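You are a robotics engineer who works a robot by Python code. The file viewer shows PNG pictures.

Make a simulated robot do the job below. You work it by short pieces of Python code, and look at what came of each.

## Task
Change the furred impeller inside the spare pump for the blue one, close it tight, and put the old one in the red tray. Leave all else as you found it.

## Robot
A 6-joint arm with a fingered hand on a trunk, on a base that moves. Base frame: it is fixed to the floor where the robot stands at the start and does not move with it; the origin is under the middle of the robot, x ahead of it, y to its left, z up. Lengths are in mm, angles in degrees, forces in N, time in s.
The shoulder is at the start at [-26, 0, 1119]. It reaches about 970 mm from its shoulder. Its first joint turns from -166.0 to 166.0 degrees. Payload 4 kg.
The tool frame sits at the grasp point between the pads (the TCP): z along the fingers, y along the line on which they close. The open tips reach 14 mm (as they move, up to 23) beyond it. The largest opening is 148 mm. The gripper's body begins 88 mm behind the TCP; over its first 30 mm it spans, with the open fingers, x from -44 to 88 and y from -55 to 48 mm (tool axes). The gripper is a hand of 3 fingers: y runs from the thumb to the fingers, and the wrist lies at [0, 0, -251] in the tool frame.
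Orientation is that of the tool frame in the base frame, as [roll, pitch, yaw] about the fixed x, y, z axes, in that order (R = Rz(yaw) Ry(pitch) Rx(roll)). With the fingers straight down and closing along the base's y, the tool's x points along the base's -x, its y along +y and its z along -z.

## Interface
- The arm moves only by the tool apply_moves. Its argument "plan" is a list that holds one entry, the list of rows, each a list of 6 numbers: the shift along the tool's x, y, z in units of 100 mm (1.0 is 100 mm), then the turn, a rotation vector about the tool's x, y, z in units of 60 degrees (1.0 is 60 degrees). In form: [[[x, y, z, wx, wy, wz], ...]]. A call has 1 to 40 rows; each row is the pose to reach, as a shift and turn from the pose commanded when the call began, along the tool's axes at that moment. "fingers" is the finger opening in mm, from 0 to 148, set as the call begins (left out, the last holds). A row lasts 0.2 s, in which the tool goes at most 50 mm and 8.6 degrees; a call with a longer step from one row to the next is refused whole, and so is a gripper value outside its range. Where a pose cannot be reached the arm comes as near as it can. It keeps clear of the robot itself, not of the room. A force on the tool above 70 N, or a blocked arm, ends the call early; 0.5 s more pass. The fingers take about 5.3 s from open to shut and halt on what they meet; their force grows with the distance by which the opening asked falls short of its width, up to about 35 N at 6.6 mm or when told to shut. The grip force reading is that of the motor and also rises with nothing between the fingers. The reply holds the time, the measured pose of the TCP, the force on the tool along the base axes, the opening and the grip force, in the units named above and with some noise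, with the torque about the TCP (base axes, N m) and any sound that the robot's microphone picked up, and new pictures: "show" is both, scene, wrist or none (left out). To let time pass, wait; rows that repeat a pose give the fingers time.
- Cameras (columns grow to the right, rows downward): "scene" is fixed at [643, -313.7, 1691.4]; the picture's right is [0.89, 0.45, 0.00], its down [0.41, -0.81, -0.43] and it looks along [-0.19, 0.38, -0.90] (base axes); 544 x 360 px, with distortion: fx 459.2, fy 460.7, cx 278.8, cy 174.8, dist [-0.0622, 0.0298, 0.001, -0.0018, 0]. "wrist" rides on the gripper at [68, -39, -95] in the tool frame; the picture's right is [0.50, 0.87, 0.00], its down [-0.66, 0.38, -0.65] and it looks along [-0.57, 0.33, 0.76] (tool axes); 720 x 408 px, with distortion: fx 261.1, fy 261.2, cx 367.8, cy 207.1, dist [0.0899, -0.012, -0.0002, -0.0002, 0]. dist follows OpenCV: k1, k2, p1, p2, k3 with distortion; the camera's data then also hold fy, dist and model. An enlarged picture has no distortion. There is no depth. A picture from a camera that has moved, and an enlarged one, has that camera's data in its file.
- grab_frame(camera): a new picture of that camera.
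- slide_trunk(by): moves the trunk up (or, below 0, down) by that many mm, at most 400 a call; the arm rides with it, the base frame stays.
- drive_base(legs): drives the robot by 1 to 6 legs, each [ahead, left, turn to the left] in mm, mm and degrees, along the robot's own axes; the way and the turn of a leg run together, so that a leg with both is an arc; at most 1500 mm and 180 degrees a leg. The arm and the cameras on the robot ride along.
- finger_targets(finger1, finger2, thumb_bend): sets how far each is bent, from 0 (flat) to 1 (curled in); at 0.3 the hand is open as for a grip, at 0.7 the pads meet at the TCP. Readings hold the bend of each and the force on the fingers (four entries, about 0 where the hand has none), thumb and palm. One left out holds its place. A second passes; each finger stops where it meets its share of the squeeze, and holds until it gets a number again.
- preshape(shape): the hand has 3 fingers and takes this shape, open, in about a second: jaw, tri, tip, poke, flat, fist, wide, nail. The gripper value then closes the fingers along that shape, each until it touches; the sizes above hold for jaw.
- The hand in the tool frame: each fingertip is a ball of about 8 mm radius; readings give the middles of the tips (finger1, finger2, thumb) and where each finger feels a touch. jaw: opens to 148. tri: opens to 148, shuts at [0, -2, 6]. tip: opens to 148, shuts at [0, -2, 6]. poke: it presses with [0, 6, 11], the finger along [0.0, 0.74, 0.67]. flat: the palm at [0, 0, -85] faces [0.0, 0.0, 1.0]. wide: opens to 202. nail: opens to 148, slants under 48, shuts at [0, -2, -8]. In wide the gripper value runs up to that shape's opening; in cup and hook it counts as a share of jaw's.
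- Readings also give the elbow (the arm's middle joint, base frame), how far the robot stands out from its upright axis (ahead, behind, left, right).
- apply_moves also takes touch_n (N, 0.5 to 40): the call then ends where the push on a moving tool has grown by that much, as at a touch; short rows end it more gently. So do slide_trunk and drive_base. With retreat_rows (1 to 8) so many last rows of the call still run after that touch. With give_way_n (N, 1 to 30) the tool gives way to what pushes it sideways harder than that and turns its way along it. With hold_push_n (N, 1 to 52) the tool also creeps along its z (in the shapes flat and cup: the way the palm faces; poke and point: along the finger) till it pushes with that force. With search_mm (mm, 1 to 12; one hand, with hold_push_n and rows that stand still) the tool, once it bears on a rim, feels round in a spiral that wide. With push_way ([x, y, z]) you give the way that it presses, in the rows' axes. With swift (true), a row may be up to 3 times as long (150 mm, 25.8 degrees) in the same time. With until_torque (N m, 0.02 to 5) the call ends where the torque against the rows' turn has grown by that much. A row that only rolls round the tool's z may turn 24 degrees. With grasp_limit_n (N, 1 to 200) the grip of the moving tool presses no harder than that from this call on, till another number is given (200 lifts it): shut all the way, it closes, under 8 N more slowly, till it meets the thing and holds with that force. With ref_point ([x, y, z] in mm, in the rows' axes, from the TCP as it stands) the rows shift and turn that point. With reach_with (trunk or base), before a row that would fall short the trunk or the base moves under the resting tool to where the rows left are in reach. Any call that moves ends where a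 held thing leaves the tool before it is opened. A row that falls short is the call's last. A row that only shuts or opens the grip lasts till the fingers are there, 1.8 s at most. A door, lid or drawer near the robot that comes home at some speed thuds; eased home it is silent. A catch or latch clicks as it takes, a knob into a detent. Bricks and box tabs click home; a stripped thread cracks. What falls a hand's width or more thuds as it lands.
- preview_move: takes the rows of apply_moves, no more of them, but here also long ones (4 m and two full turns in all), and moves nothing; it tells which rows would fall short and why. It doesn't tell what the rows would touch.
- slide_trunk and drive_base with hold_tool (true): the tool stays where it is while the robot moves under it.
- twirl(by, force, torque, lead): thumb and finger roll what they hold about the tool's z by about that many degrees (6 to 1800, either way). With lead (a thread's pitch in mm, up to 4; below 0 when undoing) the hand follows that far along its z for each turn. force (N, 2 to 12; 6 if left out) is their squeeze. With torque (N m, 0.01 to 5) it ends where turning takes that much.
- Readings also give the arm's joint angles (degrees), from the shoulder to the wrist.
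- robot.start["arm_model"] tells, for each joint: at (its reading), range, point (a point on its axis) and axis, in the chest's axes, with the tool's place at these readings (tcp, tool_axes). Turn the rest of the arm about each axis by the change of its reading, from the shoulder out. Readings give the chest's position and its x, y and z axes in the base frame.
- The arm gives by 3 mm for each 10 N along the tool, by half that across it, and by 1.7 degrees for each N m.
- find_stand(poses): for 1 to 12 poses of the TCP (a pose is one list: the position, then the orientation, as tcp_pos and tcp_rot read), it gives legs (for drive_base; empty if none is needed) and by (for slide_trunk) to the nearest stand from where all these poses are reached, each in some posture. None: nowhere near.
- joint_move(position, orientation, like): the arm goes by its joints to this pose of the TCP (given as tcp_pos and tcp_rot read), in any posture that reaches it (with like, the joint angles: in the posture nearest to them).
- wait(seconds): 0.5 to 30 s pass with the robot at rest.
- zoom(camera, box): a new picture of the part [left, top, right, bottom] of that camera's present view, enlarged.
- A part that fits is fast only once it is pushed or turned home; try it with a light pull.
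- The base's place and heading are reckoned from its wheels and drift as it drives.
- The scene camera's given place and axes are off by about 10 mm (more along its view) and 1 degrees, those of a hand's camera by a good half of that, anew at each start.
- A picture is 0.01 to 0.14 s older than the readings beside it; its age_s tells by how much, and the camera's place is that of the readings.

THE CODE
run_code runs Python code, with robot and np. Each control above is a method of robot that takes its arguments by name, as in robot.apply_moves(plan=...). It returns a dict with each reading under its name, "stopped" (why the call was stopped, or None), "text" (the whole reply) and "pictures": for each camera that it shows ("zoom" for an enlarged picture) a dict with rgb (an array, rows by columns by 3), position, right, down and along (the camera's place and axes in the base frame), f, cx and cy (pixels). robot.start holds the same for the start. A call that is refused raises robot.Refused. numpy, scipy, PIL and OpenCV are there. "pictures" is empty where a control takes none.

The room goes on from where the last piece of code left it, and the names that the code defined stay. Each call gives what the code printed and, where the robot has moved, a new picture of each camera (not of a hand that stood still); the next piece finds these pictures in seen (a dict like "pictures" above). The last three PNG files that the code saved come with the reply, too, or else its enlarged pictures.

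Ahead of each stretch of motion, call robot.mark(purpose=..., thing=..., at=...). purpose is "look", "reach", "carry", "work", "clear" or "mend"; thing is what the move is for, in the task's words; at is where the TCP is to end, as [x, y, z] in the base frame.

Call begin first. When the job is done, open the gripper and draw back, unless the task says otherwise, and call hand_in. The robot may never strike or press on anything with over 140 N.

Request:
begin()

```text
The code runs in /workdir/runs/start0.
time_s: 0.0
tcp_pos: [361.0, -189.4, 1146.3]
tcp_rot: [179.9, -0.1, 179.9]
ft_force: [0.7, 0.5, 0.7]
torque: [0.0, 0.01, -0.01]
gripper_width: 148.0
grasp_force: 0.2
shape: jaw
bend: [0.3, 0.3, 0.3]
finger forces: [0.0, 0.1, 0.1, 0.0, 0.0, 0.0]
fingertips: [[70.1, 40.5, 5.8], [-71.1, 40.8, 5.9], [0.4, -82.6, 5.9]]
joint angles: [28.6, 1.7, 0.0, 101.9, 4.1, 69.4, -119.8]
elbow: [65.6, -24.5, 1481.8]
trunk travel left (down, up): [-269.0, 47.0]
robot x, y, heading: [1.2, -0.7, 0.2]
stands out: [444.0, 282.0, 357.0, 280.0]
chest position: [-56.0, -0.6, 1123.1]
chest axes: [[0.9904, 0.0, -0.138], [0.0, 1.0, 0.0], [0.138, 0.0, 0.9904]]
at 0 s; pictures: scene, wrist
```

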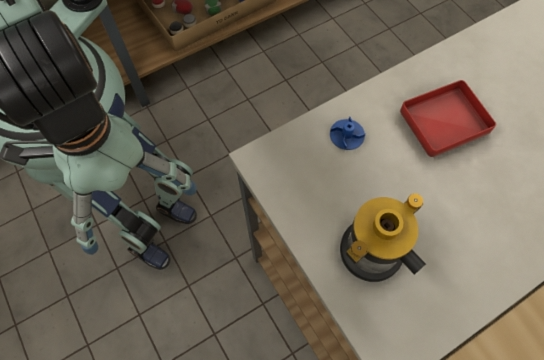

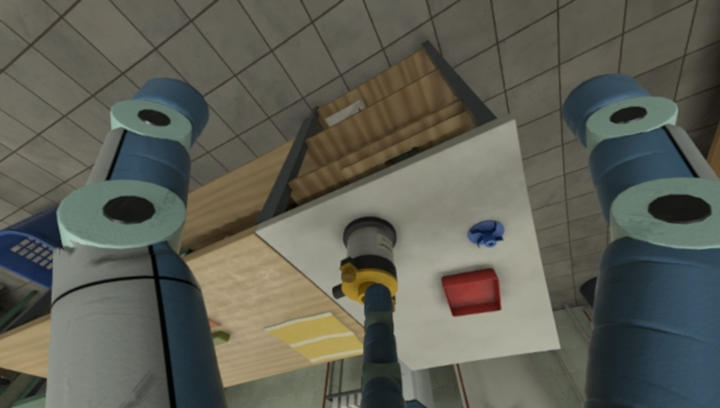

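```python
print(robot.start.keys())
print(robot.start['arm_model'])
for k,p in robot.start['pictures'].items():
    print(k,{a:b for a,b in p.items() if a!='rgb'})
from PIL import Image
def zs(cam,box,name):
    r=robot.zoom(camera=cam,box=box)
    p=r['pictures']['zoom']
    Image.fromarray(p['rgb']).save(name)
    print(name,p['rgb'].shape,{a:b for a,b in p.items() if a!='rgb'})
    return p
z1=zs('scene',[325,180,445,290],'z1.png')
z2=zs('scene',[318,105,378,160],'z2.png')
z3=zs('wrist',[315,205,425,315],'z3.png')
```

```text
dict_keys(['stopped', 'text', 'time_s', 'tcp_pos', 'tcp_rot', 'ft_force', 'torque', 'gripper_width', 'grasp_force', 'shape', 'bend', 'finger forces', 'fingertips', 'joint angles', 'elbow', 'trunk travel left (down, up)', 'robot x, y, heading', 'stands out', 'chest position', 'chest axes', 'pictures', 'arm_model'])
{'at': [28.64, 1.72, 0.0, 101.93, 4.06, 69.42, -119.84], 'range': [[-164.0, 164.0], [-84.0, 118.0], [0.0, 0.0], [2.0, 147.0], [-164.0, 164.0], [-115.0, 115.0], [-172.0, 172.0]], 'point': [[30.0, 0.0, -167.5], [30.0, 0.0, 0.0], [33.0, -1.6, 112.3], [73.2, -23.6, 373.1], [175.4, -79.4, 384.0], [375.8, -188.9, 328.5], [385.5, -188.9, 259.2]], 'axis': [[0.0, 0.0, -1.0], [0.4793, 0.8776, 0.0], [0.0, 0.0, 0.0], [0.4793, 0.8776, 0.0], [0.8529, -0.4658, -0.2359], [0.4928, 0.8674, 0.0688], [0.1382, 0.0, -0.9904]], 'slides': [False, False, False, False, False, False, False], 'tcp': [410.5, -188.9, 80.2], 'tool_axes': [[-0.9904, 0.0, -0.1382], [0.0, 1.0, 0.0], [0.1382, 0.0, -0.9904]]}
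scene {'position': array([ 643. , -313.7, 1691.4]), 'right': array([0.8919, 0.4522, 0.    ]), 'down': array([ 0.4089, -0.8066, -0.4268]), 'along': array([-0.193 ,  0.3807, -0.9043]), 'f': 459.2, 'cx': 278.8, 'cy': 174.8, 'fy': 460.7, 'dist': array([-0.0622,  0.0298,  0.001 , -0.0018,  0.    ]), 'model': 'radial', 'age_s': 0.039}
wrist {'position': array([ 292.9, -228.1, 1241.3]), 'right': array([-0.4993,  0.8664, -0.    ]), 'down': array([0.6556, 0.3778, 0.6539]), 'along': array([ 0.5665,  0.3264, -0.7566]), 'f': 261.1, 'cx': 367.8, 'cy': 207.1, 'fy': 261.2, 'dist': array([ 0.0899, -0.012 , -0.0002, -0.0002,  0.    ]), 'model': 'radial', 'age_s': 0.027}
z1.png (358, 544, 3) {'position': array([ 643. , -313.7, 1691.4]), 'right': array([0.8919, 0.4522, 0.    ]), 'down': array([ 0.4089, -0.8066, -0.4268]), 'along': array([-0.193 ,  0.3807, -0.9043]), 'f': 1483.8, 'cx': -75.0, 'cy': -16.9, 'age_s': 0.039}
z2.png (358, 544, 3) {'position': array([ 643. , -313.7, 1691.4]), 'right': array([0.8919, 0.4522, 0.    ]), 'down': array([ 0.4089, -0.8066, -0.4268]), 'along': array([-0.193 ,  0.3807, -0.9043]), 'f': 2981.3, 'cx': -179.3, 'cy': 454.4, 'age_s': 0.039}
z3.png (411, 720, 3) {'position': array([ 292.9, -228.1, 1241.3]), 'right': array([-0.4993,  0.8664, -0.    ]), 'down': array([0.6556, 0.3778, 0.6539]), 'along': array([ 0.5665,  0.3264, -0.7566]), 'f': 990.6, 'cx': 351.5, 'cy': 7.9, 'age_s': 0.027}
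at 0 s; pictures: z1.png, z2.png, z3.png
```

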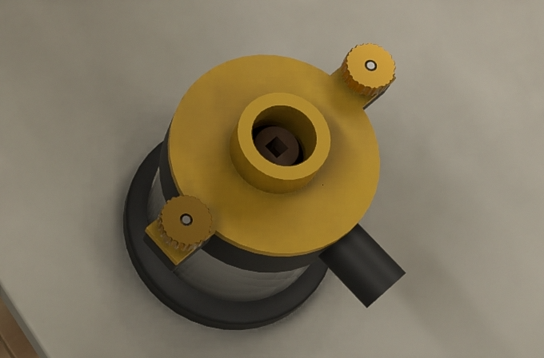

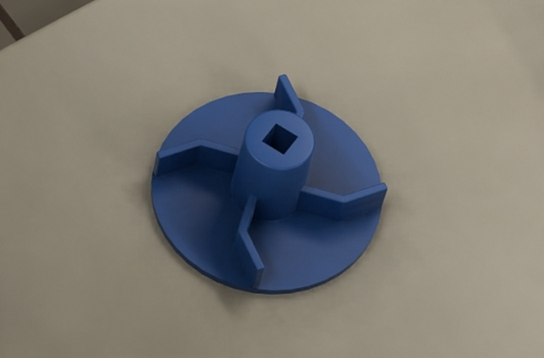

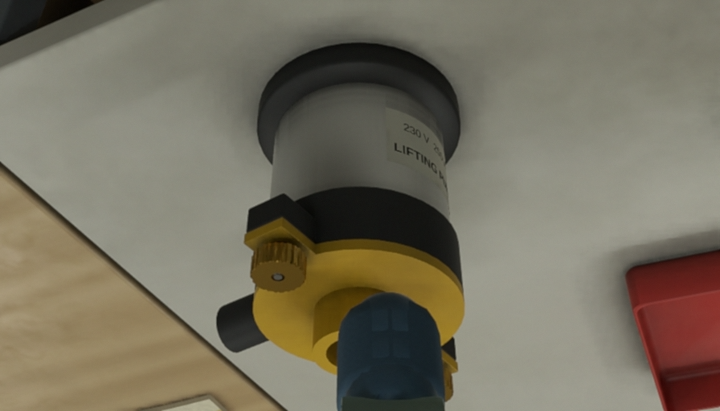

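```python
z4=zs('scene',[340,232,380,268],'z4.png')
z5=zs('scene',[395,185,435,221],'z5.png')
z6=zs('wrist',[328,252,378,302],'z6.png')
```

```text
z4.png (358, 544, 3) {'position': array([ 643. , -313.7, 1691.4]), 'right': array([0.8919, 0.4522, 0.    ]), 'down': array([ 0.4089, -0.8066, -0.4268]), 'along': array([-0.193 ,  0.3807, -0.9043]), 'f': 4541.9, 'cx': -535.8, 'cy': -565.5, 'age_s': 0.039}
z5.png (358, 544, 3) {'position': array([ 643. , -313.7, 1691.4]), 'right': array([0.8919, 0.4522, 0.    ]), 'down': array([ 0.4089, -0.8066, -0.4268]), 'along': array([-0.193 ,  0.3807, -0.9043]), 'f': 4552.6, 'cx': -1088.7, 'cy': -101.3, 'age_s': 0.039}
z6.png (411, 720, 3) {'position': array([ 292.9, -228.1, 1241.3]), 'right': array([-0.4993,  0.8664, -0.    ]), 'down': array([0.6556, 0.3778, 0.6539]), 'along': array([ 0.5665,  0.3264, -0.7566]), 'f': 2187.2, 'cx': 483.0, 'cy': -374.6, 'age_s': 0.027}
at 0 s; pictures: z4.png, z5.png, z6.png
```

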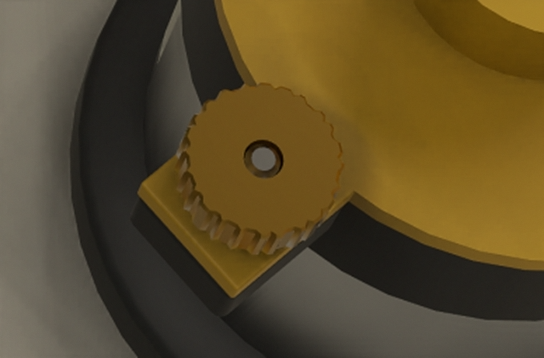

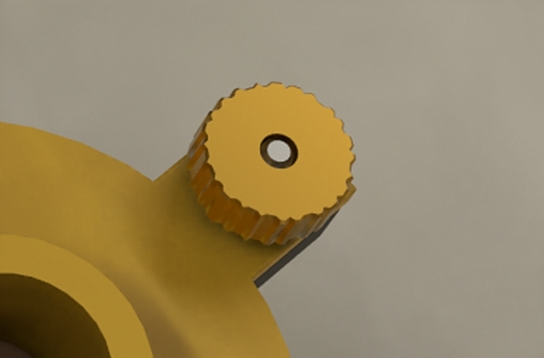

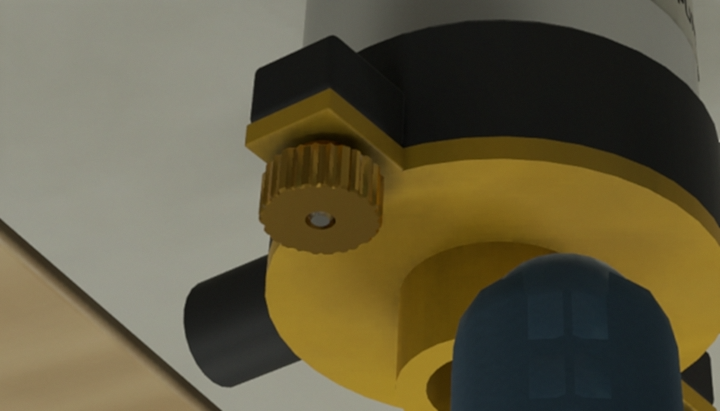

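```python
z7=zs('scene',[368,203,410,241],'z7.png')
z8=zs('wrist',[460,212,512,258],'z8.png')
z9=zs('wrist',[430,255,515,325],'z9.png')
```

```text
z7.png (358, 544, 3) {'position': array([ 643. , -313.7, 1691.4]), 'right': array([0.8919, 0.4522, 0.    ]), 'down': array([ 0.4089, -0.8066, -0.4268]), 'along': array([-0.193 ,  0.3807, -0.9043]), 'f': 4299.7, 'cx': -765.9, 'cy': -263.7, 'age_s': 0.039}
z8.png (411, 720, 3) {'position': array([ 292.9, -228.1, 1241.3]), 'right': array([-0.4993,  0.8664, -0.    ]), 'down': array([0.6556, 0.3778, 0.6539]), 'along': array([ 0.5665,  0.3264, -0.7566]), 'f': 2366.0, 'cx': -689.7, 'cy': -43.6, 'age_s': 0.027}
z9.png (411, 720, 3) {'position': array([ 292.9, -228.1, 1241.3]), 'right': array([-0.4993,  0.8664, -0.    ]), 'down': array([0.6556, 0.3778, 0.6539]), 'along': array([ 0.5665,  0.3264, -0.7566]), 'f': 1560.5, 'cx': -250.1, 'cy': -278.4, 'age_s': 0.027}
at 0 s; pictures: z7.png, z8.png, z9.png
```

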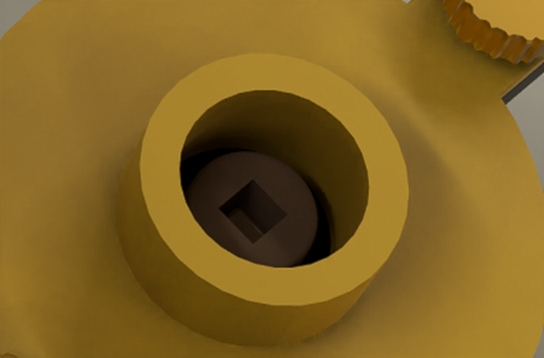

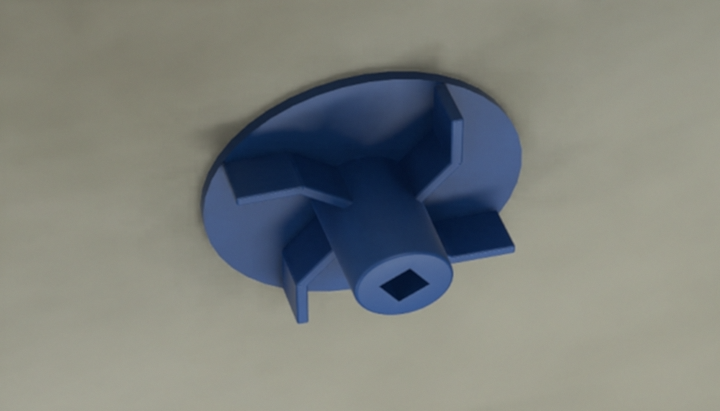

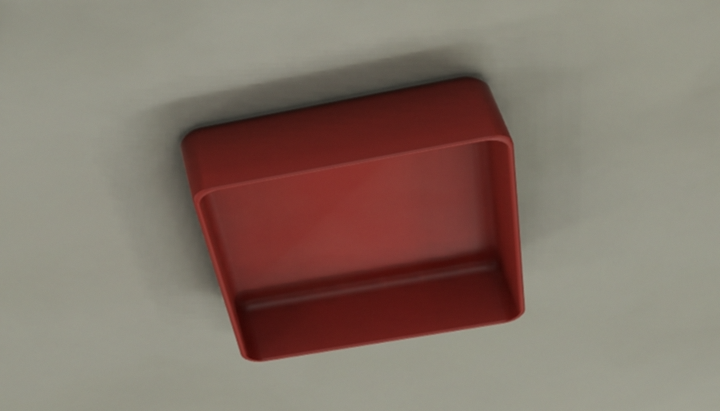

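```python
import cv2
from scipy.spatial.transform import Rotation as Rot
np.set_printoptions(precision=2,suppress=True)
def ray(p,u,v):
    if 'dist' in p:
        K=np.array([[p['f'],0,p['cx']],[0,p.get('fy',p['f']),p['cy']],[0,0,1]])
        x,y=cv2.undistortPoints(np.array([[[u,v]]],float),K,np.array(p['dist']))[0,0]
    else:
        x=(u-p['cx'])/p['f']; y=(v-p['cy'])/p['f']
    d=x*p['right']+y*p['down']+p['along']
    return np.array(p['position'],float),d/np.linalg.norm(d)
def tri(*obs):
    A=np.zeros((3,3));b=np.zeros(3);rs=[]
    for p,u,v in obs:
        o,d=ray(p,u,v);M=np.eye(3)-np.outer(d,d);A+=M;b+=M@o;rs.append((o,d))
    X=np.linalg.solve(A,b)
    return X,[round(float(np.linalg.norm(np.cross(X-o,d))),2) for o,d in rs]
def onz(p,u,v,z):
    o,d=ray(p,u,v);return o+d*(z-o[2])/d[2]
def proj(p,X):
    d=np.array(X,float)-p['position'];x=d@p['right']/(d@p['along']);y=d@p['down']/(d@p['along'])
    if 'dist' in p:
        k1,k2,p1,p2,k3=p['dist'];r2=x*x+y*y;s=1+k1*r2+k2*r2*r2+k3*r2**3
        x,y=x*s+2*p1*x*y+p2*(r2+2*x*x),y*s+p1*(r2+2*y*y)+2*p2*x*y
    return np.array([p['cx']+p['f']*x,p['cy']+p.get('fy',p['f'])*y])
S0=robot.start['pictures']['scene'];W0=robot.start['pictures']['wrist']
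print('nutA top',tri((z4,263,158),(z6,320,219)))
print('earA c1',tri((z4,139,187),(z6,331,106)))
print('earA c2',tri((z4,233,297),(z6,246,145)))
print('blue top',tri((z2,280,139),(z8,404,285)))
print('table corner',tri((S0,229,154),(W0,515,120)))
print('tray',tri((S0,404,101),(z9,512,138)),tri((S0,463,81),(z9,524,318)),tri((S0,495,124),(z9,244,361)),tri((S0,433,153),(z9,194,195)))
```

```text
nutA top (array([663.62, -60.67, 965.78]), [5.26, 5.26])
earA c1 (array([647.39, -68.17, 948.9 ]), [6.03, 6.03])
earA c2 (array([668.84, -78.3 , 949.21]), [6.17, 6.17])
blue top (array([542.51, 215.82, 854.04]), [7.32, 7.32])
table corner (array([333.14,  57.81, 818.76]), [9.17, 9.17])
tray (array([625.65, 330.65, 852.72]), [6.24, 6.24]) (array([726.43, 444.87, 855.31]), [8.33, 8.33]) (array([824.76, 360.65, 856.85]), [3.79, 3.79]) (array([724.53, 237.46, 854.25]), [8.39, 8.39])
at 0 s; pictures: none, as the robot has not moved
```

```python
for n,(p,u,v,z) in dict(nutA=(z4,263,158,966),nutB=(z5,279,151,966),inlet=(z7,274,179,978),blue=(z2,280,139,854),corner=(S0,229,154,820),e1=(S0,360,359,820),e2=(S0,520,0,820),e3=(S0,440,359,820),e4=(S0,543,283,820),wc=(W0,515,120,820),wc2=(W0,256,231,820),wc3=(W0,559,348,820),wnut=(z6,320,219,966),wblue=(z8,404,285,854)).items():
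    print(n,onz(p,u,v,z))
print('nut dia',np.linalg.norm(onz(z4,185,158,966)-onz(z4,344,158,966)))
print('stud dia',np.linalg.norm(onz(z4,251,158,966)-onz(z4,275,158,966)), 'hole',np.linalg.norm(onz(z4,243,158,966)-onz(z4,283,158,966)))
print('inlet dia',np.linalg.norm(onz(z7,140,179,978)-onz(z7,408,179,978)),np.linalg.norm(onz(z7,180,179,978)-onz(z7,369,179,978)))
print('cover dia',np.linalg.norm(onz(z1,168,150,950)-onz(z1,380,160,950)))
print('hub dia',np.linalg.norm(onz(z2,246,139,854)-onz(z2,314,139,854)),'disc',np.linalg.norm(onz(z2,152,190,823)-onz(z2,384,190,823)))
print('sq blue',[onz(z2,u,v,854) for u,v in [(276,123),(298,137),(284,155),(262,141)]])
print('sq old',[onz(z7,u,v,950) for u,v in [(253,180),(287,213),(253,244),(219,210)]])
poses=[[664,-61,966,180,0,180],[700,50,966,180,0,180],[542,216,845,180,0,180],[725,345,880,180,0,180],[690,0,1060,180,0,180]]
print(robot.find_stand(poses=poses)['text'])
a=zs('wrist',[250,290,380,380],'a.png')
b=zs('wrist',[280,40,500,220],'b.png')
c=zs('scene',[0,0,272,300],'c.png')
```

```text
nutA [664.63 -66.19 966.  ]
nutB [719.3   55.15 966.  ]
inlet [691.76  -7.48 978.  ]
blue [546.65 208.44 854.  ]
corner [339.51  48.73 820.  ]
e1 [ 749.8  -203.78  820.  ]
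e2 [794.96 794.38 820.  ]
e3 [ 878.92 -140.05  820.  ]
e4 [1015.53   79.05  820.  ]
wc [328.99  66.74 820.  ]
wc2 [ 797.63 -230.84  820.  ]
wc3 [845.21 883.94 820.  ]
wnut [664.46 -54.89 966.  ]
wblue [541.15 225.28 854.  ]
nut dia 26.11777923680977
stud dia 3.9423062998958045 hole 6.570510499826265
inlet dia 46.89250143952447 33.06971183608258
cover dia 110.64922477386585
hub dia 22.231152051437405 disc 77.99249635870595
sq blue [array([543.08, 213.47, 854.  ]), array([551.6, 211.8, 854. ]), array([550.2 , 203.43, 854.  ]), array([541.7 , 205.08, 854.  ])]
sq old [array([690.34,   2.63, 950.  ]), array([698.11,  -0.5 , 950.  ]), array([694.75,  -8.8 , 950.  ]), array([686.92,  -5.54, 950.  ])]
legs: [[225.0, 375.0, 0.0]]
by: 0.0
a.png (411, 720, 3) {'position': array([ 292.9, -228.1, 1241.3]), 'right': array([-0.5 ,  0.87, -0.  ]), 'down': array([0.66, 0.38, 0.65]), 'along': array([ 0.57,  0.33, -0.76]), 'f': 1245.6, 'cx': 605.3, 'cy': -385.7, 'age_s': 0.027}
b.png (411, 720, 3) {'position': array([ 292.9, -228.1, 1241.3]), 'right': array([-0.5 ,  0.87, -0.  ]), 'down': array([0.66, 0.38, 0.65]), 'along': array([ 0.57,  0.33, -0.76]), 'f': 615.4, 'cx': 309.8, 'cy': 380.9, 'age_s': 0.027}
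c.png (358, 544, 3) {'position': array([ 643. , -313.7, 1691.4]), 'right': array([0.89, 0.45, 0.  ]), 'down': array([ 0.41, -0.81, -0.43]), 'along': array([-0.19,  0.38, -0.9 ]), 'f': 538.3, 'cx': 338.9, 'cy': 209.3, 'age_s': 0.039}
at 0 s; pictures: scene, wrist, a.png, b.png, c.png
```

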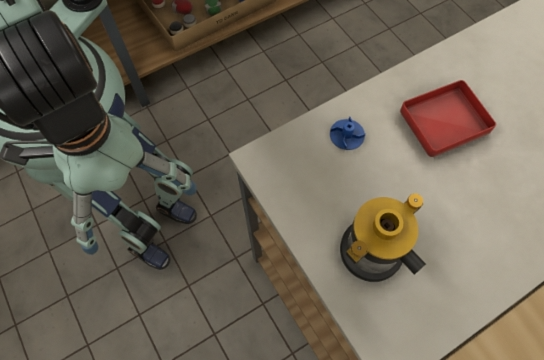

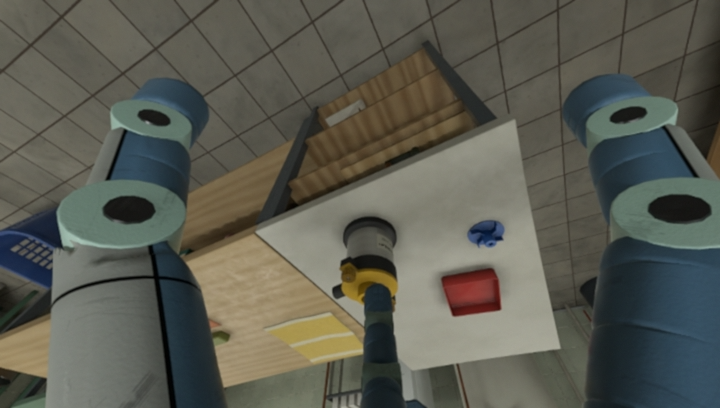

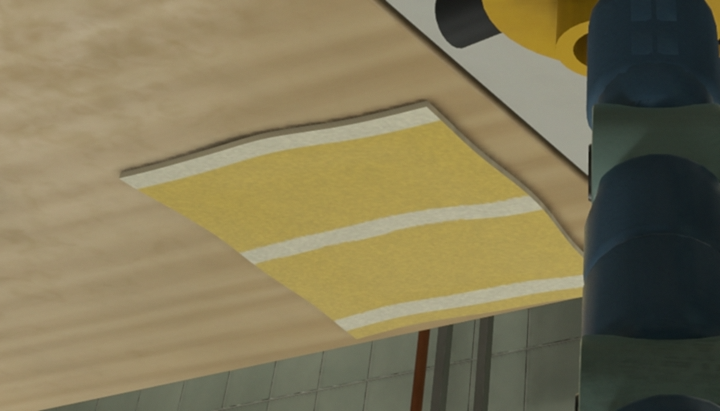

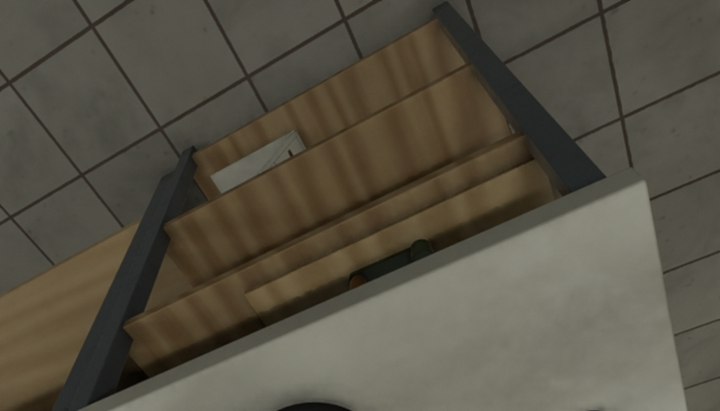

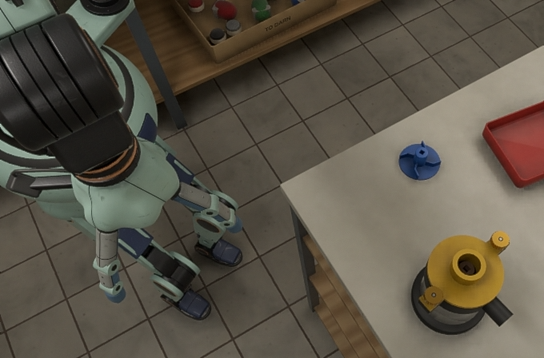

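```python
for n,(u,v,z) in dict(shelfleg=(146,104,0),shelf_far=(310,0,150),shelf_near=(140,78,150),footL=(195,216,30),footR=(167,263,30),kneeL=(192,172,450),tableleg=(258,260,0),trunk=(123,90,1000),trunk2=(123,90,900)).items():
    print(n,onz(S0,u,v,z))
poses=[[664,-61,966,180,0,156],[719,60,966,180,0,-144],[719,60,1060,180,0,-144],[664,-61,1060,180,0,156],[542,216,845,180,0,180],[725,345,880,180,0,180],[690,0,1080,180,0,180],[560,60,826,180,0,180]]
print(robot.find_stand(poses=poses)['text'])
c=zs('scene',[0,0,220,150],'c.png')
d=zs('scene',[60,130,280,280],'d.png')
e=zs('wrist',[480,150,720,408],'e.png')
```

```text
shelfleg [-397.05  440.95    0.  ]
shelf_far [  43.06 1186.78  150.  ]
shelf_near [-400.43  470.27  150.  ]
footL [80.05 84.41 30.  ]
footR [  83.15 -119.74   30.  ]
kneeL [141.46  99.41 450.  ]
tableleg [371.79  48.92   0.  ]
trunk [ 162.24    1.35 1000.  ]
trunk2 [ 92.71  46.92 900.  ]
legs: [[225.0, 375.0, 0.0]]
by: 0.0
c.png (358, 544, 3) {'position': array([ 643. , -313.7, 1691.4]), 'right': array([0.89, 0.45, 0.  ]), 'down': array([ 0.41, -0.81, -0.43]), 'along': array([-0.19,  0.38, -0.9 ]), 'f': 1069.6, 'cx': 672.4, 'cy': 416.0, 'age_s': 0.039}
d.png (358, 544, 3) {'position': array([ 643. , -313.7, 1691.4]), 'right': array([0.89, 0.45, 0.  ]), 'down': array([ 0.41, -0.81, -0.43]), 'along': array([-0.19,  0.38, -0.9 ]), 'f': 1086.4, 'cx': 532.4, 'cy': 107.2, 'age_s': 0.039}
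e.png (411, 720, 3) {'position': array([ 292.9, -228.1, 1241.3]), 'right': array([-0.5 ,  0.87, -0.  ]), 'down': array([0.66, 0.38, 0.65]), 'along': array([ 0.57,  0.33, -0.76]), 'f': 436.3, 'cx': 140.8, 'cy': 93.5, 'age_s': 0.027}
at 0 s; pictures: scene, wrist, c.png, d.png, e.png
```

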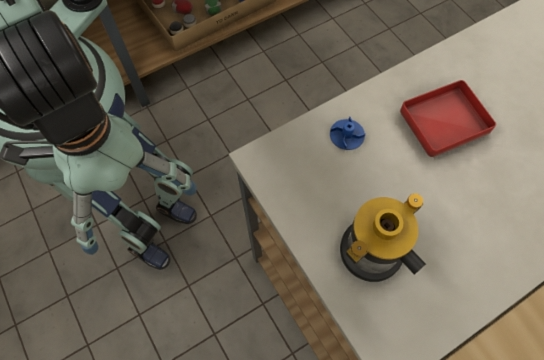

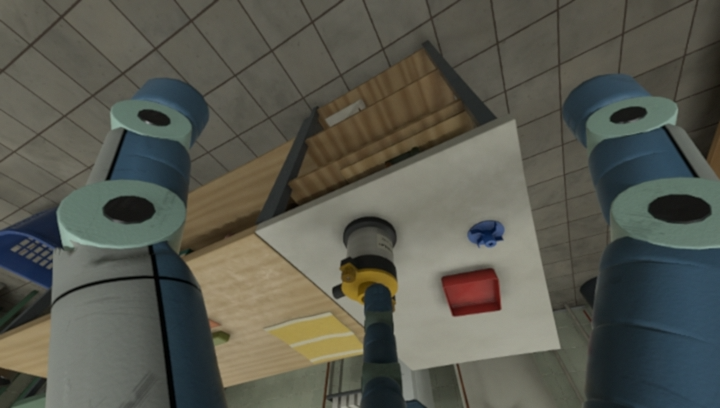

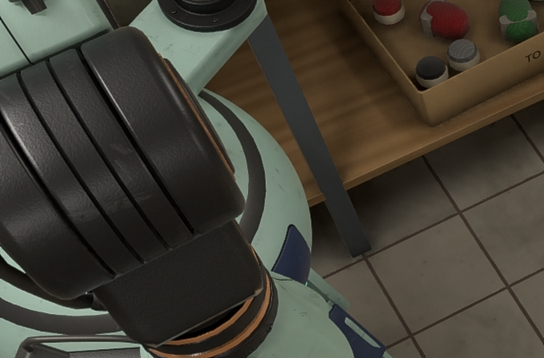

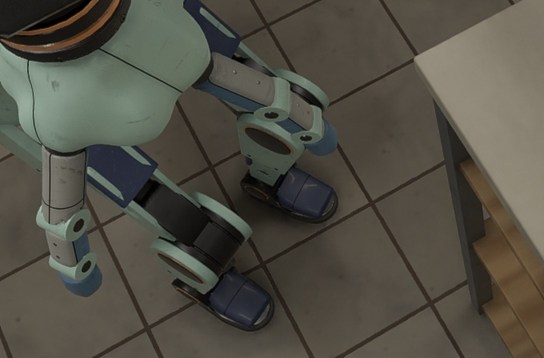

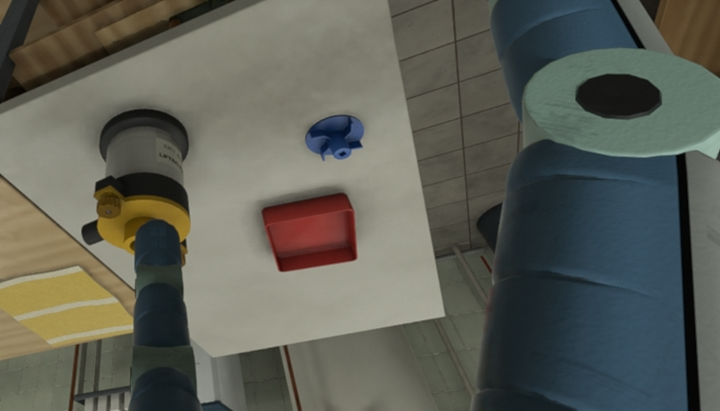

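```python
robot.mark(purpose="reach",thing="spare pump",at=[586,186,1146])
r=robot.drive_base(legs=[[225,375,0]])
print(r['text'])
last=r
W1=robot.grab_frame(camera='wrist')['pictures']['wrist']
print({a:b for a,b in W1.items() if a!='rgb'})
```

```text
time_s: 4.1
tcp_pos: [588.0, 186.0, 1145.8]
tcp_rot: [179.9, -0.1, -180.0]
ft_force: [0.2, -0.5, -0.5]
torque: [-0.01, 0.0, -0.02]
gripper_width: 148.0
grasp_force: 0.0
shape: jaw
bend: [0.3, 0.3, 0.3]
finger forces: [0.0, 0.1, 0.1, 0.0, 0.0, 0.1]
fingertips: [[70.1, 40.5, 5.8], [-71.1, 40.8, 5.9], [0.4, -82.6, 5.9]]
joint angles: [28.6, 1.7, 0.0, 101.9, 4.1, 69.4, -119.8]
elbow: [293.3, 352.8, 1483.5]
trunk travel left (down, up): [-269.0, 47.0]
robot x, y, heading: [223.0, 375.1, 0.4]
stands out: [445.0, 282.0, 357.0, 280.0]
chest position: [169.0, 373.6, 1123.6]
chest axes: [[0.9904, 0.0011, -0.1381], [-0.0011, 1.0, -0.0001], [0.1381, 0.0003, 0.9904]]
{'position': array([ 519.5,  145.6, 1239.8]), 'right': array([-0.5 ,  0.87,  0.  ]), 'down': array([0.66, 0.38, 0.65]), 'along': array([ 0.57,  0.33, -0.76]), 'f': 261.1, 'cx': 367.8, 'cy': 207.1, 'fy': 261.2, 'dist': array([ 0.09, -0.01, -0.  , -0.  ,  0.  ]), 'model': 'radial', 'age_s': 0.041}
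at 4 s; pictures: scene, wrist
```

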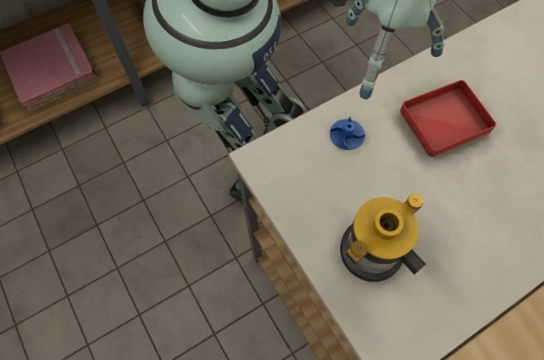

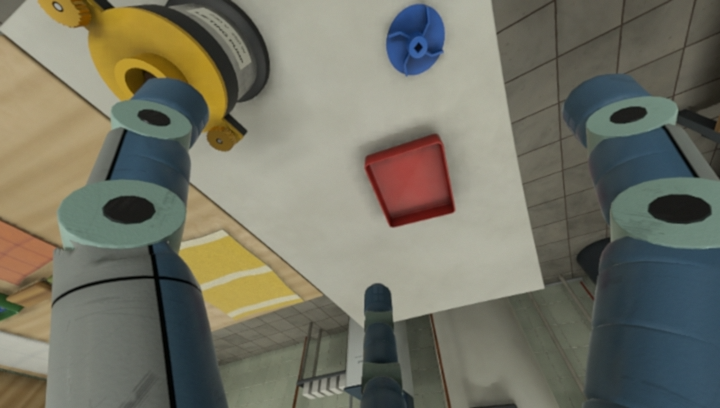

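```python
np.set_printoptions(precision=3,suppress=True)
def zs(cam,box,name=None):
    r=robot.zoom(camera=cam,box=[int(round(b)) for b in box])
    p=r['pictures']['zoom']
    if name: Image.fromarray(p['rgb']).save(name)
    p['tcp']=np.array(last['tcp_pos']);p['rot']=np.array(last['tcp_rot'])
    return p
w1a=zs('wrist',[30,0,110,45],'a.png')
w1b=zs('wrist',[185,115,265,160],'b.png')
w1c=zs('wrist',[350,0,480,80],'c.png')
print(w1a['right'],w1a['down'],w1a['along'])
```

```text
[-0.501  0.866  0.   ] [0.655 0.379 0.653] [ 0.565  0.328 -0.757]
at 4 s; pictures: a.png, b.png, c.png
```

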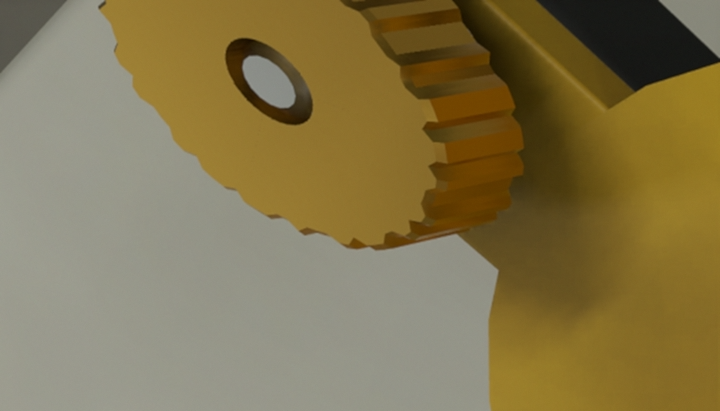

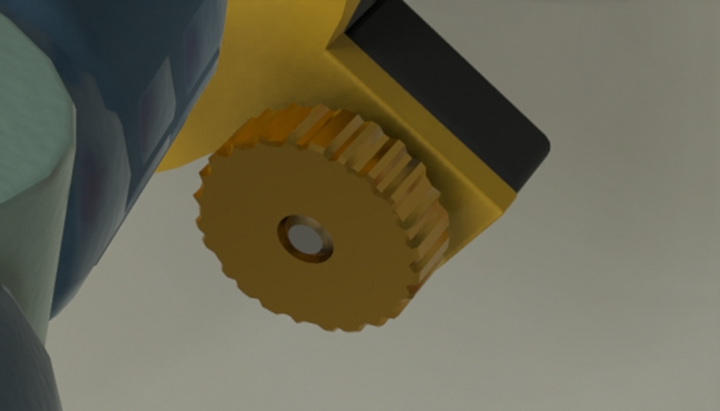

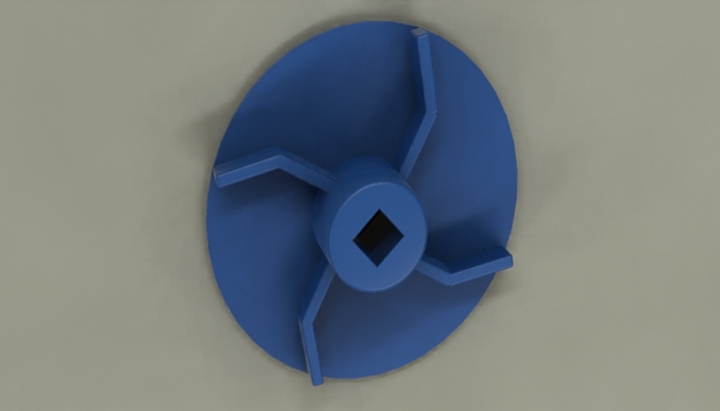

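```python
w1d=zs('wrist',[150,0,310,110],'a.png')
s1=zs('scene',[335,0,455,105],'b.png')
```

```text
at 4 s; pictures: a.png, b.png
```

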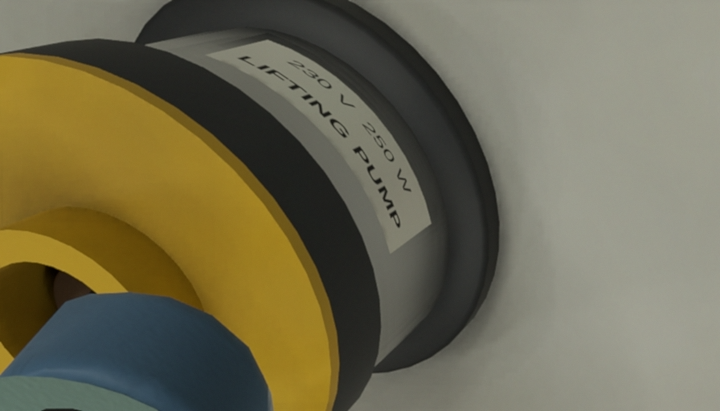

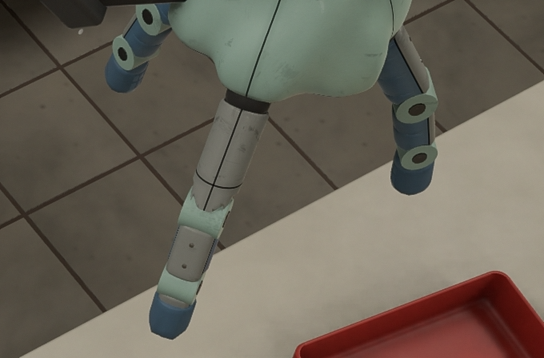

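```python
print('A',tri((z4,263,158),(w1a,269,82)),tri((z6,320,219),(w1a,269,82)))
print('B',tri((z5,279,151),(w1b,305,239)))
print('blue',tri((z2,280,139),(w1c,378,237)),tri((z8,404,285),(w1c,378,237)))
for z in (960,966,972,978): print(z,onz(w1a,269,82,z),onz(w1b,305,239,z),np.linalg.norm(onz(w1a,269,82,z)-onz(w1b,305,239,z)))
q=[onz(w1c,u,v,854) for u,v in [(379,208),(404,236),(377,267),(352,239)]]
print(q,[np.degrees(np.arctan2(*(q[(i+1)%4]-q[i])[[1,0]])) for i in range(4)])
def Rm(rpy): return Rot.from_euler('xyz',rpy,degrees=True)
def Rpsi(psi): return Rm([180,0,180+psi])
cmd={'p':np.array(last['tcp_pos'],float),'R':Rm(last['tcp_rot'])}
def rows_for(wps,step=30,astep=7.5,ease=True,p0=None,R0=None):
    """wps: list of (pos, psi or Rot); a rounded path through them"""
    p0=cmd['p'] if p0 is None else p0; R0=cmd['R'] if R0 is None else R0
    P=[np.zeros(6)]
    for p,o in wps:
        R=o if isinstance(o,Rot) else Rpsi(o)
        P.append(np.r_[R0.inv().apply(np.array(p,float)-p0),(R0.inv()*R).as_rotvec(degrees=True)])
    P=np.array(P)
    # round corners
    Q=[P[0]]
    for i in range(1,len(P)-1):
        a=P[i-1]-P[i];b=P[i+1]-P[i]
        la=np.linalg.norm(a[:3]);lb=np.linalg.norm(b[:3]);rr=min(20,0.4*la,0.4*lb)
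        A=P[i]+a*rr/max(la,1e-6);B=P[i]+b*rr/max(lb,1e-6)
        for t in np.linspace(0,1,7): Q.append((1-t)**2*A+2*t*(1-t)*P[i]+t*t*B)
    Q.append(P[-1]);Q=np.array(Q)
    d=np.diff(Q,axis=0);c=np.maximum(np.linalg.norm(d[:,:3],axis=1)/step,np.linalg.norm(d[:,3:],axis=1)/astep)
    s=np.r_[0,np.cumsum(c+1e-9)];L=s[-1]
    if ease and L>2:
        n=int(np.ceil(L+1));w=np.ones(n);w[0]=w[-1]=0.5
    else:
        n=max(1,int(np.ceil(L)));w=np.ones(n)
    t=np.cumsum(w)/w.sum()*L
    out=np.array([[np.interp(x,s,Q[:,k]) for k in range(6)] for x in t])
    out[:,:3]/=100;out[:,3:]/=60
    return out.tolist()
def brief(r):
    print({k:(np.round(r[k],2).tolist() if not isinstance(r[k],(str,type(None))) else r[k]) for k in ['stopped','time_s','tcp_pos','tcp_rot','ft_force','torque','gripper_width','grasp_force','finger forces','fingertips','joint angles'] if k in r})
def go(wps,step=30,astep=7.5,hold=0,full=False,**kw):
    global last
    rows=rows_for(wps,step,astep);rows+= [rows[-1]]*hold
    r=robot.apply_moves(plan=[rows],**kw);last=r
    p,o=wps[-1]
    if r['stopped'] or 'hold_push_n' in kw or 'give_way_n' in kw:
        cmd['p']=np.array(r['tcp_pos'],float);cmd['R']=Rm(r['tcp_rot'])
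    else:
        cmd['p']=np.array(p,float);cmd['R']=o if isinstance(o,Rot) else Rpsi(o)
    print(r['text']) if full else brief(r)
    return r
def prev(wps,**k):
    rows=rows_for(wps,**k);print(len(rows),robot.preview_move(plan=[rows])['text'])
prev([([664,-61,1060],-24),([664,-61,962],-24)])
```

```text
A (array([669.14 , -59.347, 952.499]), [4.6, 4.6]) (array([669.456, -52.094, 961.551]), [0.67, 0.67])
B (array([725.553,  66.645, 953.423]), [6.53, 6.53])
blue (array([545.982, 244.341, 801.646]), [6.15, 6.15]) (array([548.257, 237.698, 843.253]), [0.27, 0.27])
960 [669.622 -52.626 960.   ] [727.161  71.586 960.   ] 136.89197746411392
966 [666.402 -48.375 966.   ] [722.708  73.174 966.   ] 133.95648116395427
972 [663.183 -44.124 972.   ] [718.255  74.761 972.   ] 131.02098486379452
978 [659.964 -39.874 978.   ] [713.802  76.348 978.   ] 128.08548856363487
[array([542.864, 231.702, 854.   ]), array([544.487, 240.207, 854.   ]), array([552.818, 238.63 , 854.   ]), array([551.082, 230.038, 854.   ])] [np.float64(79.1956058184872), np.float64(-10.717092797821147), np.float64(-101.42042145846146), np.float64(168.55558205211395)]
14 every row is in reach
fingertips at the last pose, as now bent (base frame): [[615.0, 5.0, 957.0], [745.0, -53.0, 957.0], [630.0, -137.0, 957.0]]
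at 4 s; pictures: scene, wrist
```

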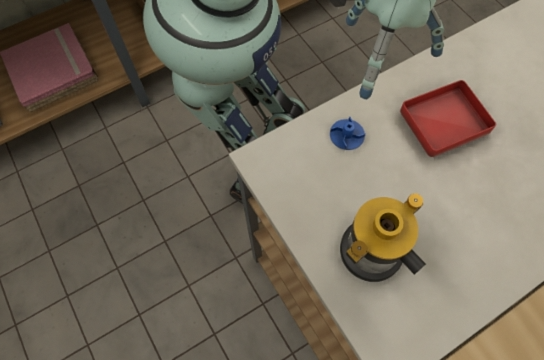

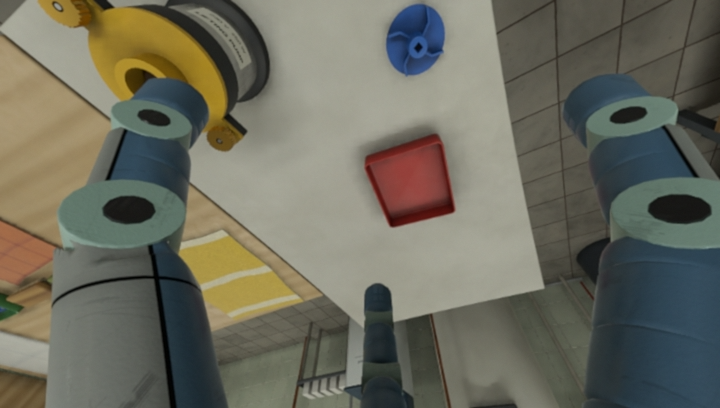

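```python
robot.mark(purpose="reach",thing="first cover nut of the pump",at=[725,72,962])
r=robot.preshape(shape='tip');brief(r)
r=go([([724,71,1045],-84)],step=35,fingers=60,full=True)
W2=robot.grab_frame(camera='wrist')['pictures']['wrist']
def zat(cam,P,X,hw,name=None):
    u,v=proj(P,X);H,Wd=P['rgb'].shape[:2];hh=hw*H/Wd
    u=np.clip(u,hw,Wd-hw);v=np.clip(v,hh,H-hh)
    return zs(cam,[u-hw,v-hh,u+hw,v+hh],name)
w2b=zat('wrist',W2,[725,72,962],60,'a.png')
```

```text
{'stopped': None, 'time_s': 5.0, 'tcp_pos': [588.0, 186.0, 1145.8], 'tcp_rot': [179.9, -0.1, -180.0], 'ft_force': [-0.3, -0.4, -0.9], 'torque': [-0.01, -0.01, -0.02], 'gripper_width': 148.0, 'grasp_force': 0.0, 'finger forces': [0.0, 0.0, 0.1, 0.0, 0.0, 0.1], 'fingertips': [[70.1, 40.5, 5.8], [-71.1, 40.8, 5.9], [0.4, -82.6, 5.9]], 'joint angles': [28.6, 1.7, 0.0, 101.9, 4.1, 69.4, -119.8]}
time_s: 8.1
tcp_pos: [723.1, 70.3, 1045.5]
tcp_rot: [-179.8, 0.1, 96.3]
ft_force: [0.1, -0.5, -0.4]
torque: [0.0, 0.03, -0.01]
gripper_width: 58.9
grasp_force: 0.0
shape: tip
bend: [0.54, 0.54, 0.54]
finger forces: [0.0, 0.0, 0.0, 0.1, 0.1, 0.1]
fingertips: [[32.5, 18.9, 6.2], [-32.4, 18.8, 6.8], [0.0, -37.7, 6.0]]
joint angles: [31.6, 33.1, 0.0, 70.7, 4.3, 69.6, -39.0]
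elbow: [437.8, 252.9, 1381.1]
joints allow a turn about the tool's z of: [210.0, -130.0]
trunk travel left (down, up): [-269.0, 47.0]
robot x, y, heading: [223.0, 375.3, 0.4]
stands out: [552.0, 282.0, 357.0, 369.0]
chest position: [168.8, 373.8, 1123.6]
chest axes: [[0.9904, 0.0011, -0.1379], [-0.0011, 1.0, -0.0001], [0.1379, 0.0003, 0.9905]]
at 8 s; pictures: scene, wrist, a.png
```

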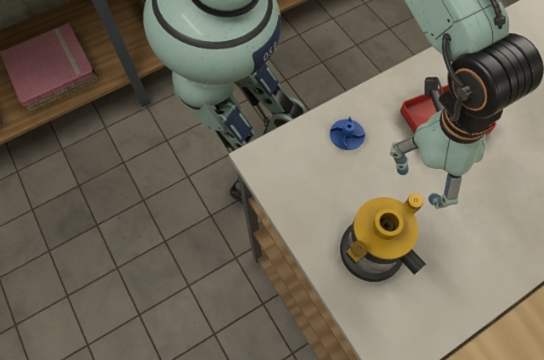

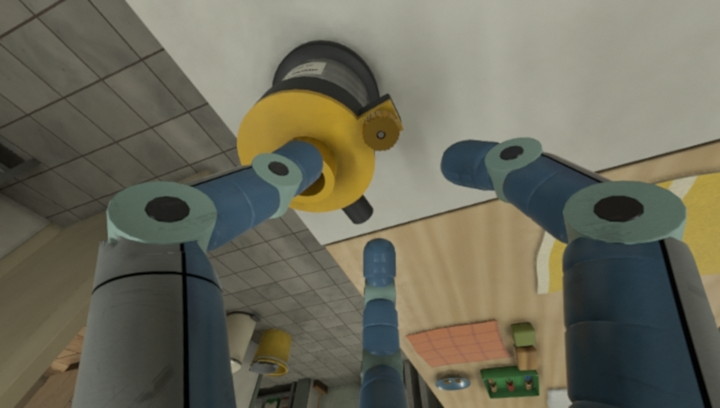

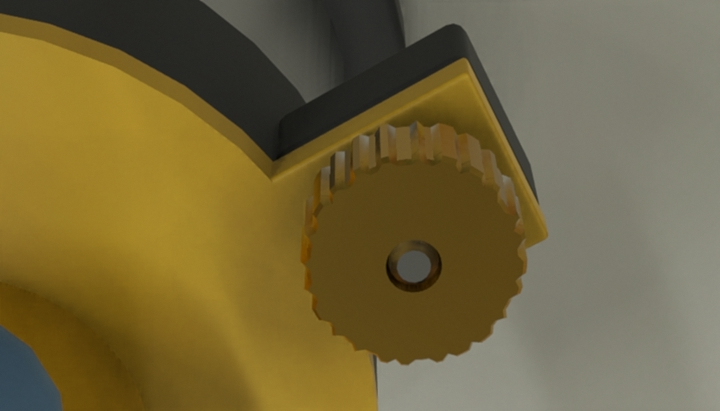

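```python
from PIL import ImageDraw
def tips_base(r): return [np.array(r['tcp_pos'])+Rm(r['tcp_rot']).apply(t) for t in r['fingertips']]
T=tips_base(last);ft=[]
for i,(X,n) in enumerate(zip(T,'abc')):
    p=zat('wrist',W2,X,80);ft.append(p)
    im=Image.fromarray(p['rgb']);d=ImageDraw.Draw(im);u,v=proj(p,X);rr=8*p['f']/((X-p['position'])@p['along'])
    d.ellipse([u-rr,v-rr,u+rr,v+rr],outline='red');im.save(n+'.png');print(u,v,rr)
print(tri((w1b,305,239),(w2b,414,266)))
```

```text
367.20343252701093 205.78762478621016 83.32206928587263
359.89187385342825 207.03613974825026 61.94169727686364
355.43139638245043 205.3778743606027 83.54865813064548
(array([740.273,  65.311, 943.551]), [1.91, 1.91])
at 8 s; pictures: a.png, b.png, c.png
```

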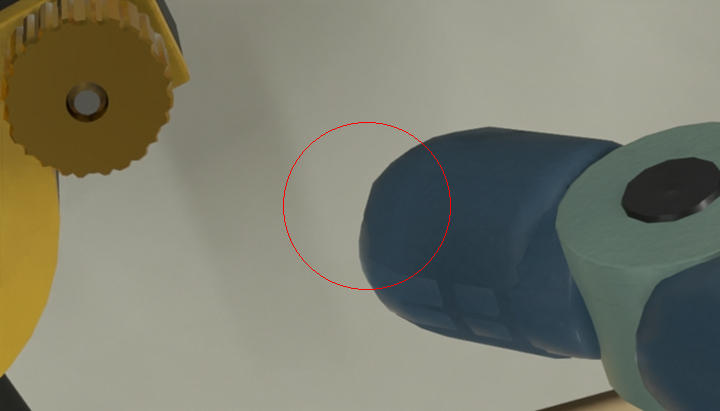

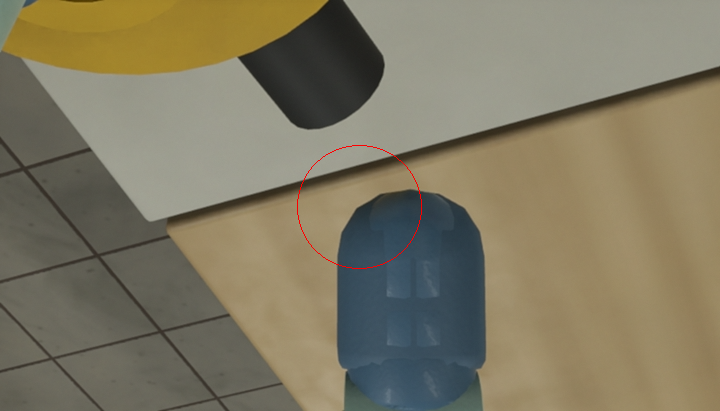

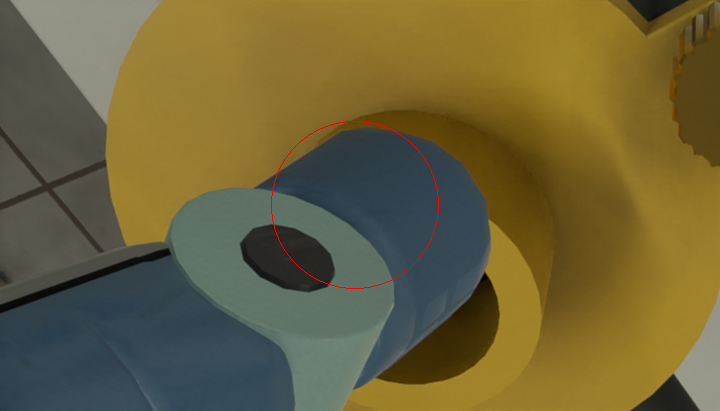

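```python
from scipy.optimize import least_squares
cal={'w':np.zeros(6),'s':np.zeros(6),'d':np.zeros(3)}
def kind(p):
    if p['position'][2]>1650: return 's'
    return 'w0' if p['position'][0]<300 and p['position'][1]<-200 else 'w'
def C(p,c=None):
    c=c or cal;k=kind(p);e=c['s' if k=='s' else 'w']
    M=np.c_[p['right'],p['down'],p['along']]
    pos=p['position']+M@e[:3];M=M@Rot.from_rotvec(e[3:],degrees=True).as_matrix()
    if k=='w0':
        Rz=Rot.from_euler('z',c['d'][2],degrees=True).as_matrix();pos=Rz@pos+np.r_[c['d'][:2],0];M=Rz@M
    q={a:b for a,b in p.items()};q.update(position=pos,right=M[:,0],down=M[:,1],along=M[:,2]);return q
OBS={'A':[(z4,263,158),(z6,320,219),(w1a,269,82)],
 'B':[(z5,279,151),(w1b,305,239),(w2b,414,266)],
 'blue':[(z2,280,139),(z8,404,285),(w1c,378,237)],
 'Ac1':[(z4,139,187),(z6,331,106)],'Ac2':[(z4,233,297),(z6,246,145)],
 'Bc1':[(w1b,503,212),(w2b,468,73)],'Bj':[(w1b,326,50),(w2b,272,179),(z5,152,180)],
 'Aj':[(w1a,607,110),(z6,403,169)],
 'tc':[(S0,229,154),(W0,515,120)],'tc2':[(W0,256,231),(ft[1],150,221)],'tc3':[(W0,559,348),(W1,543,288)],
 'v1':[(z2,283,75),(z8,514,251),(w1c,512,263)],'v2':[(z2,386,186),(z8,303,322),(w1c,318,385)],
 'v3':[(z2,260,269),(z8,238,201),(w1c,218,182)],'v4':[(z2,158,155),(z8,457,121),(w1c,421,35)],
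}
FIX=[(ft[0],450,232,T[0],1.5),(ft[1],411,255,T[1],1.5),(ft[2],403,225,T[2],1.5)]
SAMEZ=[('A','B'),('v1','v2'),('v2','v3'),('v3','v4'),('Ac1','Ac2'),('Ac1','Bc1'),('Aj','Bj'),('Bj','Bc1'),('tc','tc2'),('tc','tc3')]
KNOWN={}
def BA(verbose=True):
    names=list(OBS)
    def un(x): return {'w':x[:6],'s':x[6:12],'d':x[12:15]},{n:x[15+3*i:18+3*i] for i,n in enumerate(names)}
    def res(x,show=False):
        c,P=un(x);o=[]
        for n in names:
            ee=[]
            for p,u,v in OBS[n]:
                q=C(p,c);dep=(P[n]-q['position'])@q['along'];e=(proj(q,P[n])-[u,v])*dep/q['f']
                sg=np.sqrt(0.15**2+(0.0012*dep)**2+(1.2*dep/q['f'])**2);o+=list(e/sg);ee.append(round(float(np.linalg.norm(e)),1))
            if show: print(n,P[n].round(1),ee)
        for p,u,v,X,sg in FIX:
            q=C(p,c);dep=(X-q['position'])@q['along'];e=(proj(q,X)-[u,v])*dep/q['f'];o+=list(e/sg)
            if show: print('fix',e.round(1))
        for a,b in SAMEZ:o.append((P[a][2]-P[b][2])/0.3)
        for n,(X,sg) in KNOWN.items():o+=list((P[n]-X)/sg)
        o+=list(c['w'][:3]/5)+list(c['w'][3:]/0.5)+list(c['s'][:3]/12)+list(c['s'][3:]/1)+list(c['d']/[4,4,0.4])
        return np.array(o)
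    x0=np.r_[cal['w'],cal['s'],cal['d'],np.concatenate([tri(*[(C(p),u,v) for p,u,v in OBS[n]])[0] for n in names])]
    s=least_squares(res,x0,loss='soft_l1',f_scale=2);c,P=un(s.x);cal.update(c)
    sd=np.sqrt(np.diag(np.linalg.inv(s.jac.T@s.jac)))
    if verbose: res(s.x,True)
    print(c,'cost',s.cost,'sd',sd[:6],sd[15:21])
    return P
PT=BA()
```

```text
A [672.8 -58.2 956.7] [0.6, 0.3, 0.0]
B [729.5  65.7 956.7] [0.0, 0.0, 0.0]
blue [553.3 230.6 833.7] [0.3, 0.1, 0.1]
Ac1 [655.9 -65.8 940.4] [0.3, 0.2]
Ac2 [677.7 -76.  940.4] [0.6, 0.3]
Bc1 [724.4  83.3 940.4] [0.1, 0.1]
Bj [713.   58.6 940.4] [0.1, 0.1, 0.3]
Aj [667.6 -41.1 940.4] [0.1, 0.2]
tc [336.9  69.1 797.5] [1.2, 0.4]
tc2 [ 826.6 -237.8  797.5] [1.9, 0.2]
tc3 [858.7 896.3 797.5] [2.0, 1.0]
v1 [542.3 268.4 813.3] [0.2, 0.1, 0.0]
v2 [591.  242.3 813.3] [0.1, 0.2, 0.1]
v3 [565.  193.4 813.3] [0.2, 0.1, 0.1]
v4 [516.2 218.8 813.3] [0.2, 0.2, 0.1]
fix [0.2 0.2]
fix [-0.3 -1.4]
fix [-0.1  0.6]
{'w': array([-4.888, -3.251,  6.108,  0.192, -0.473, -0.268]), 's': array([ 6.546,  1.594, -3.61 ,  0.353,  0.236,  0.482]), 'd': array([1.549, 0.201, 0.179])} cost 4.696224671298375 sd [1.081 0.992 1.518 0.175 0.286 0.251] [0.804 1.409 2.794 1.014 0.908 2.801]
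at 8 s; pictures: none, as the robot has not moved
```

```python
robot.mark(purpose="reach",thing="first cover nut of the pump",at=[729.5,65.7,957])
r=go([([729.5,65.7,985],-84)],step=20,fingers=42)
W3=robot.grab_frame(camera='wrist')['pictures']['wrist']
w3b=zat('wrist',C(W3),PT['B']-[0,0,5],70,'a.png')
s3=zs('scene',[380,160,460,230],'b.png')
print(proj(C(w3b),PT['B']),proj(C(w3b),PT['Bc1']),proj(C(w3b),PT['Bj']))
```

```text
{'stopped': None, 'time_s': 9.5, 'tcp_pos': [729.1, 64.2, 984.8], 'tcp_rot': [-179.7, 0.0, 96.4], 'ft_force': [-0.3, -0.3, -0.6], 'torque': [-0.01, 0.0, 0.0], 'gripper_width': 42.1, 'grasp_force': 0.1, 'finger forces': [0.0, 0.1, 0.0, 0.1, 0.0, 0.0], 'fingertips': [[25.0, 14.3, 6.1], [-24.6, 13.7, 5.3], [-0.8, -28.7, 6.2]], 'joint angles': [31.3, 37.6, 0.0, 72.7, 4.5, 63.1, -39.4]}
[360.661 229.961] [423.547   2.411] [197.313 115.585]
at 9 s; pictures: scene, wrist, a.png, b.png
```

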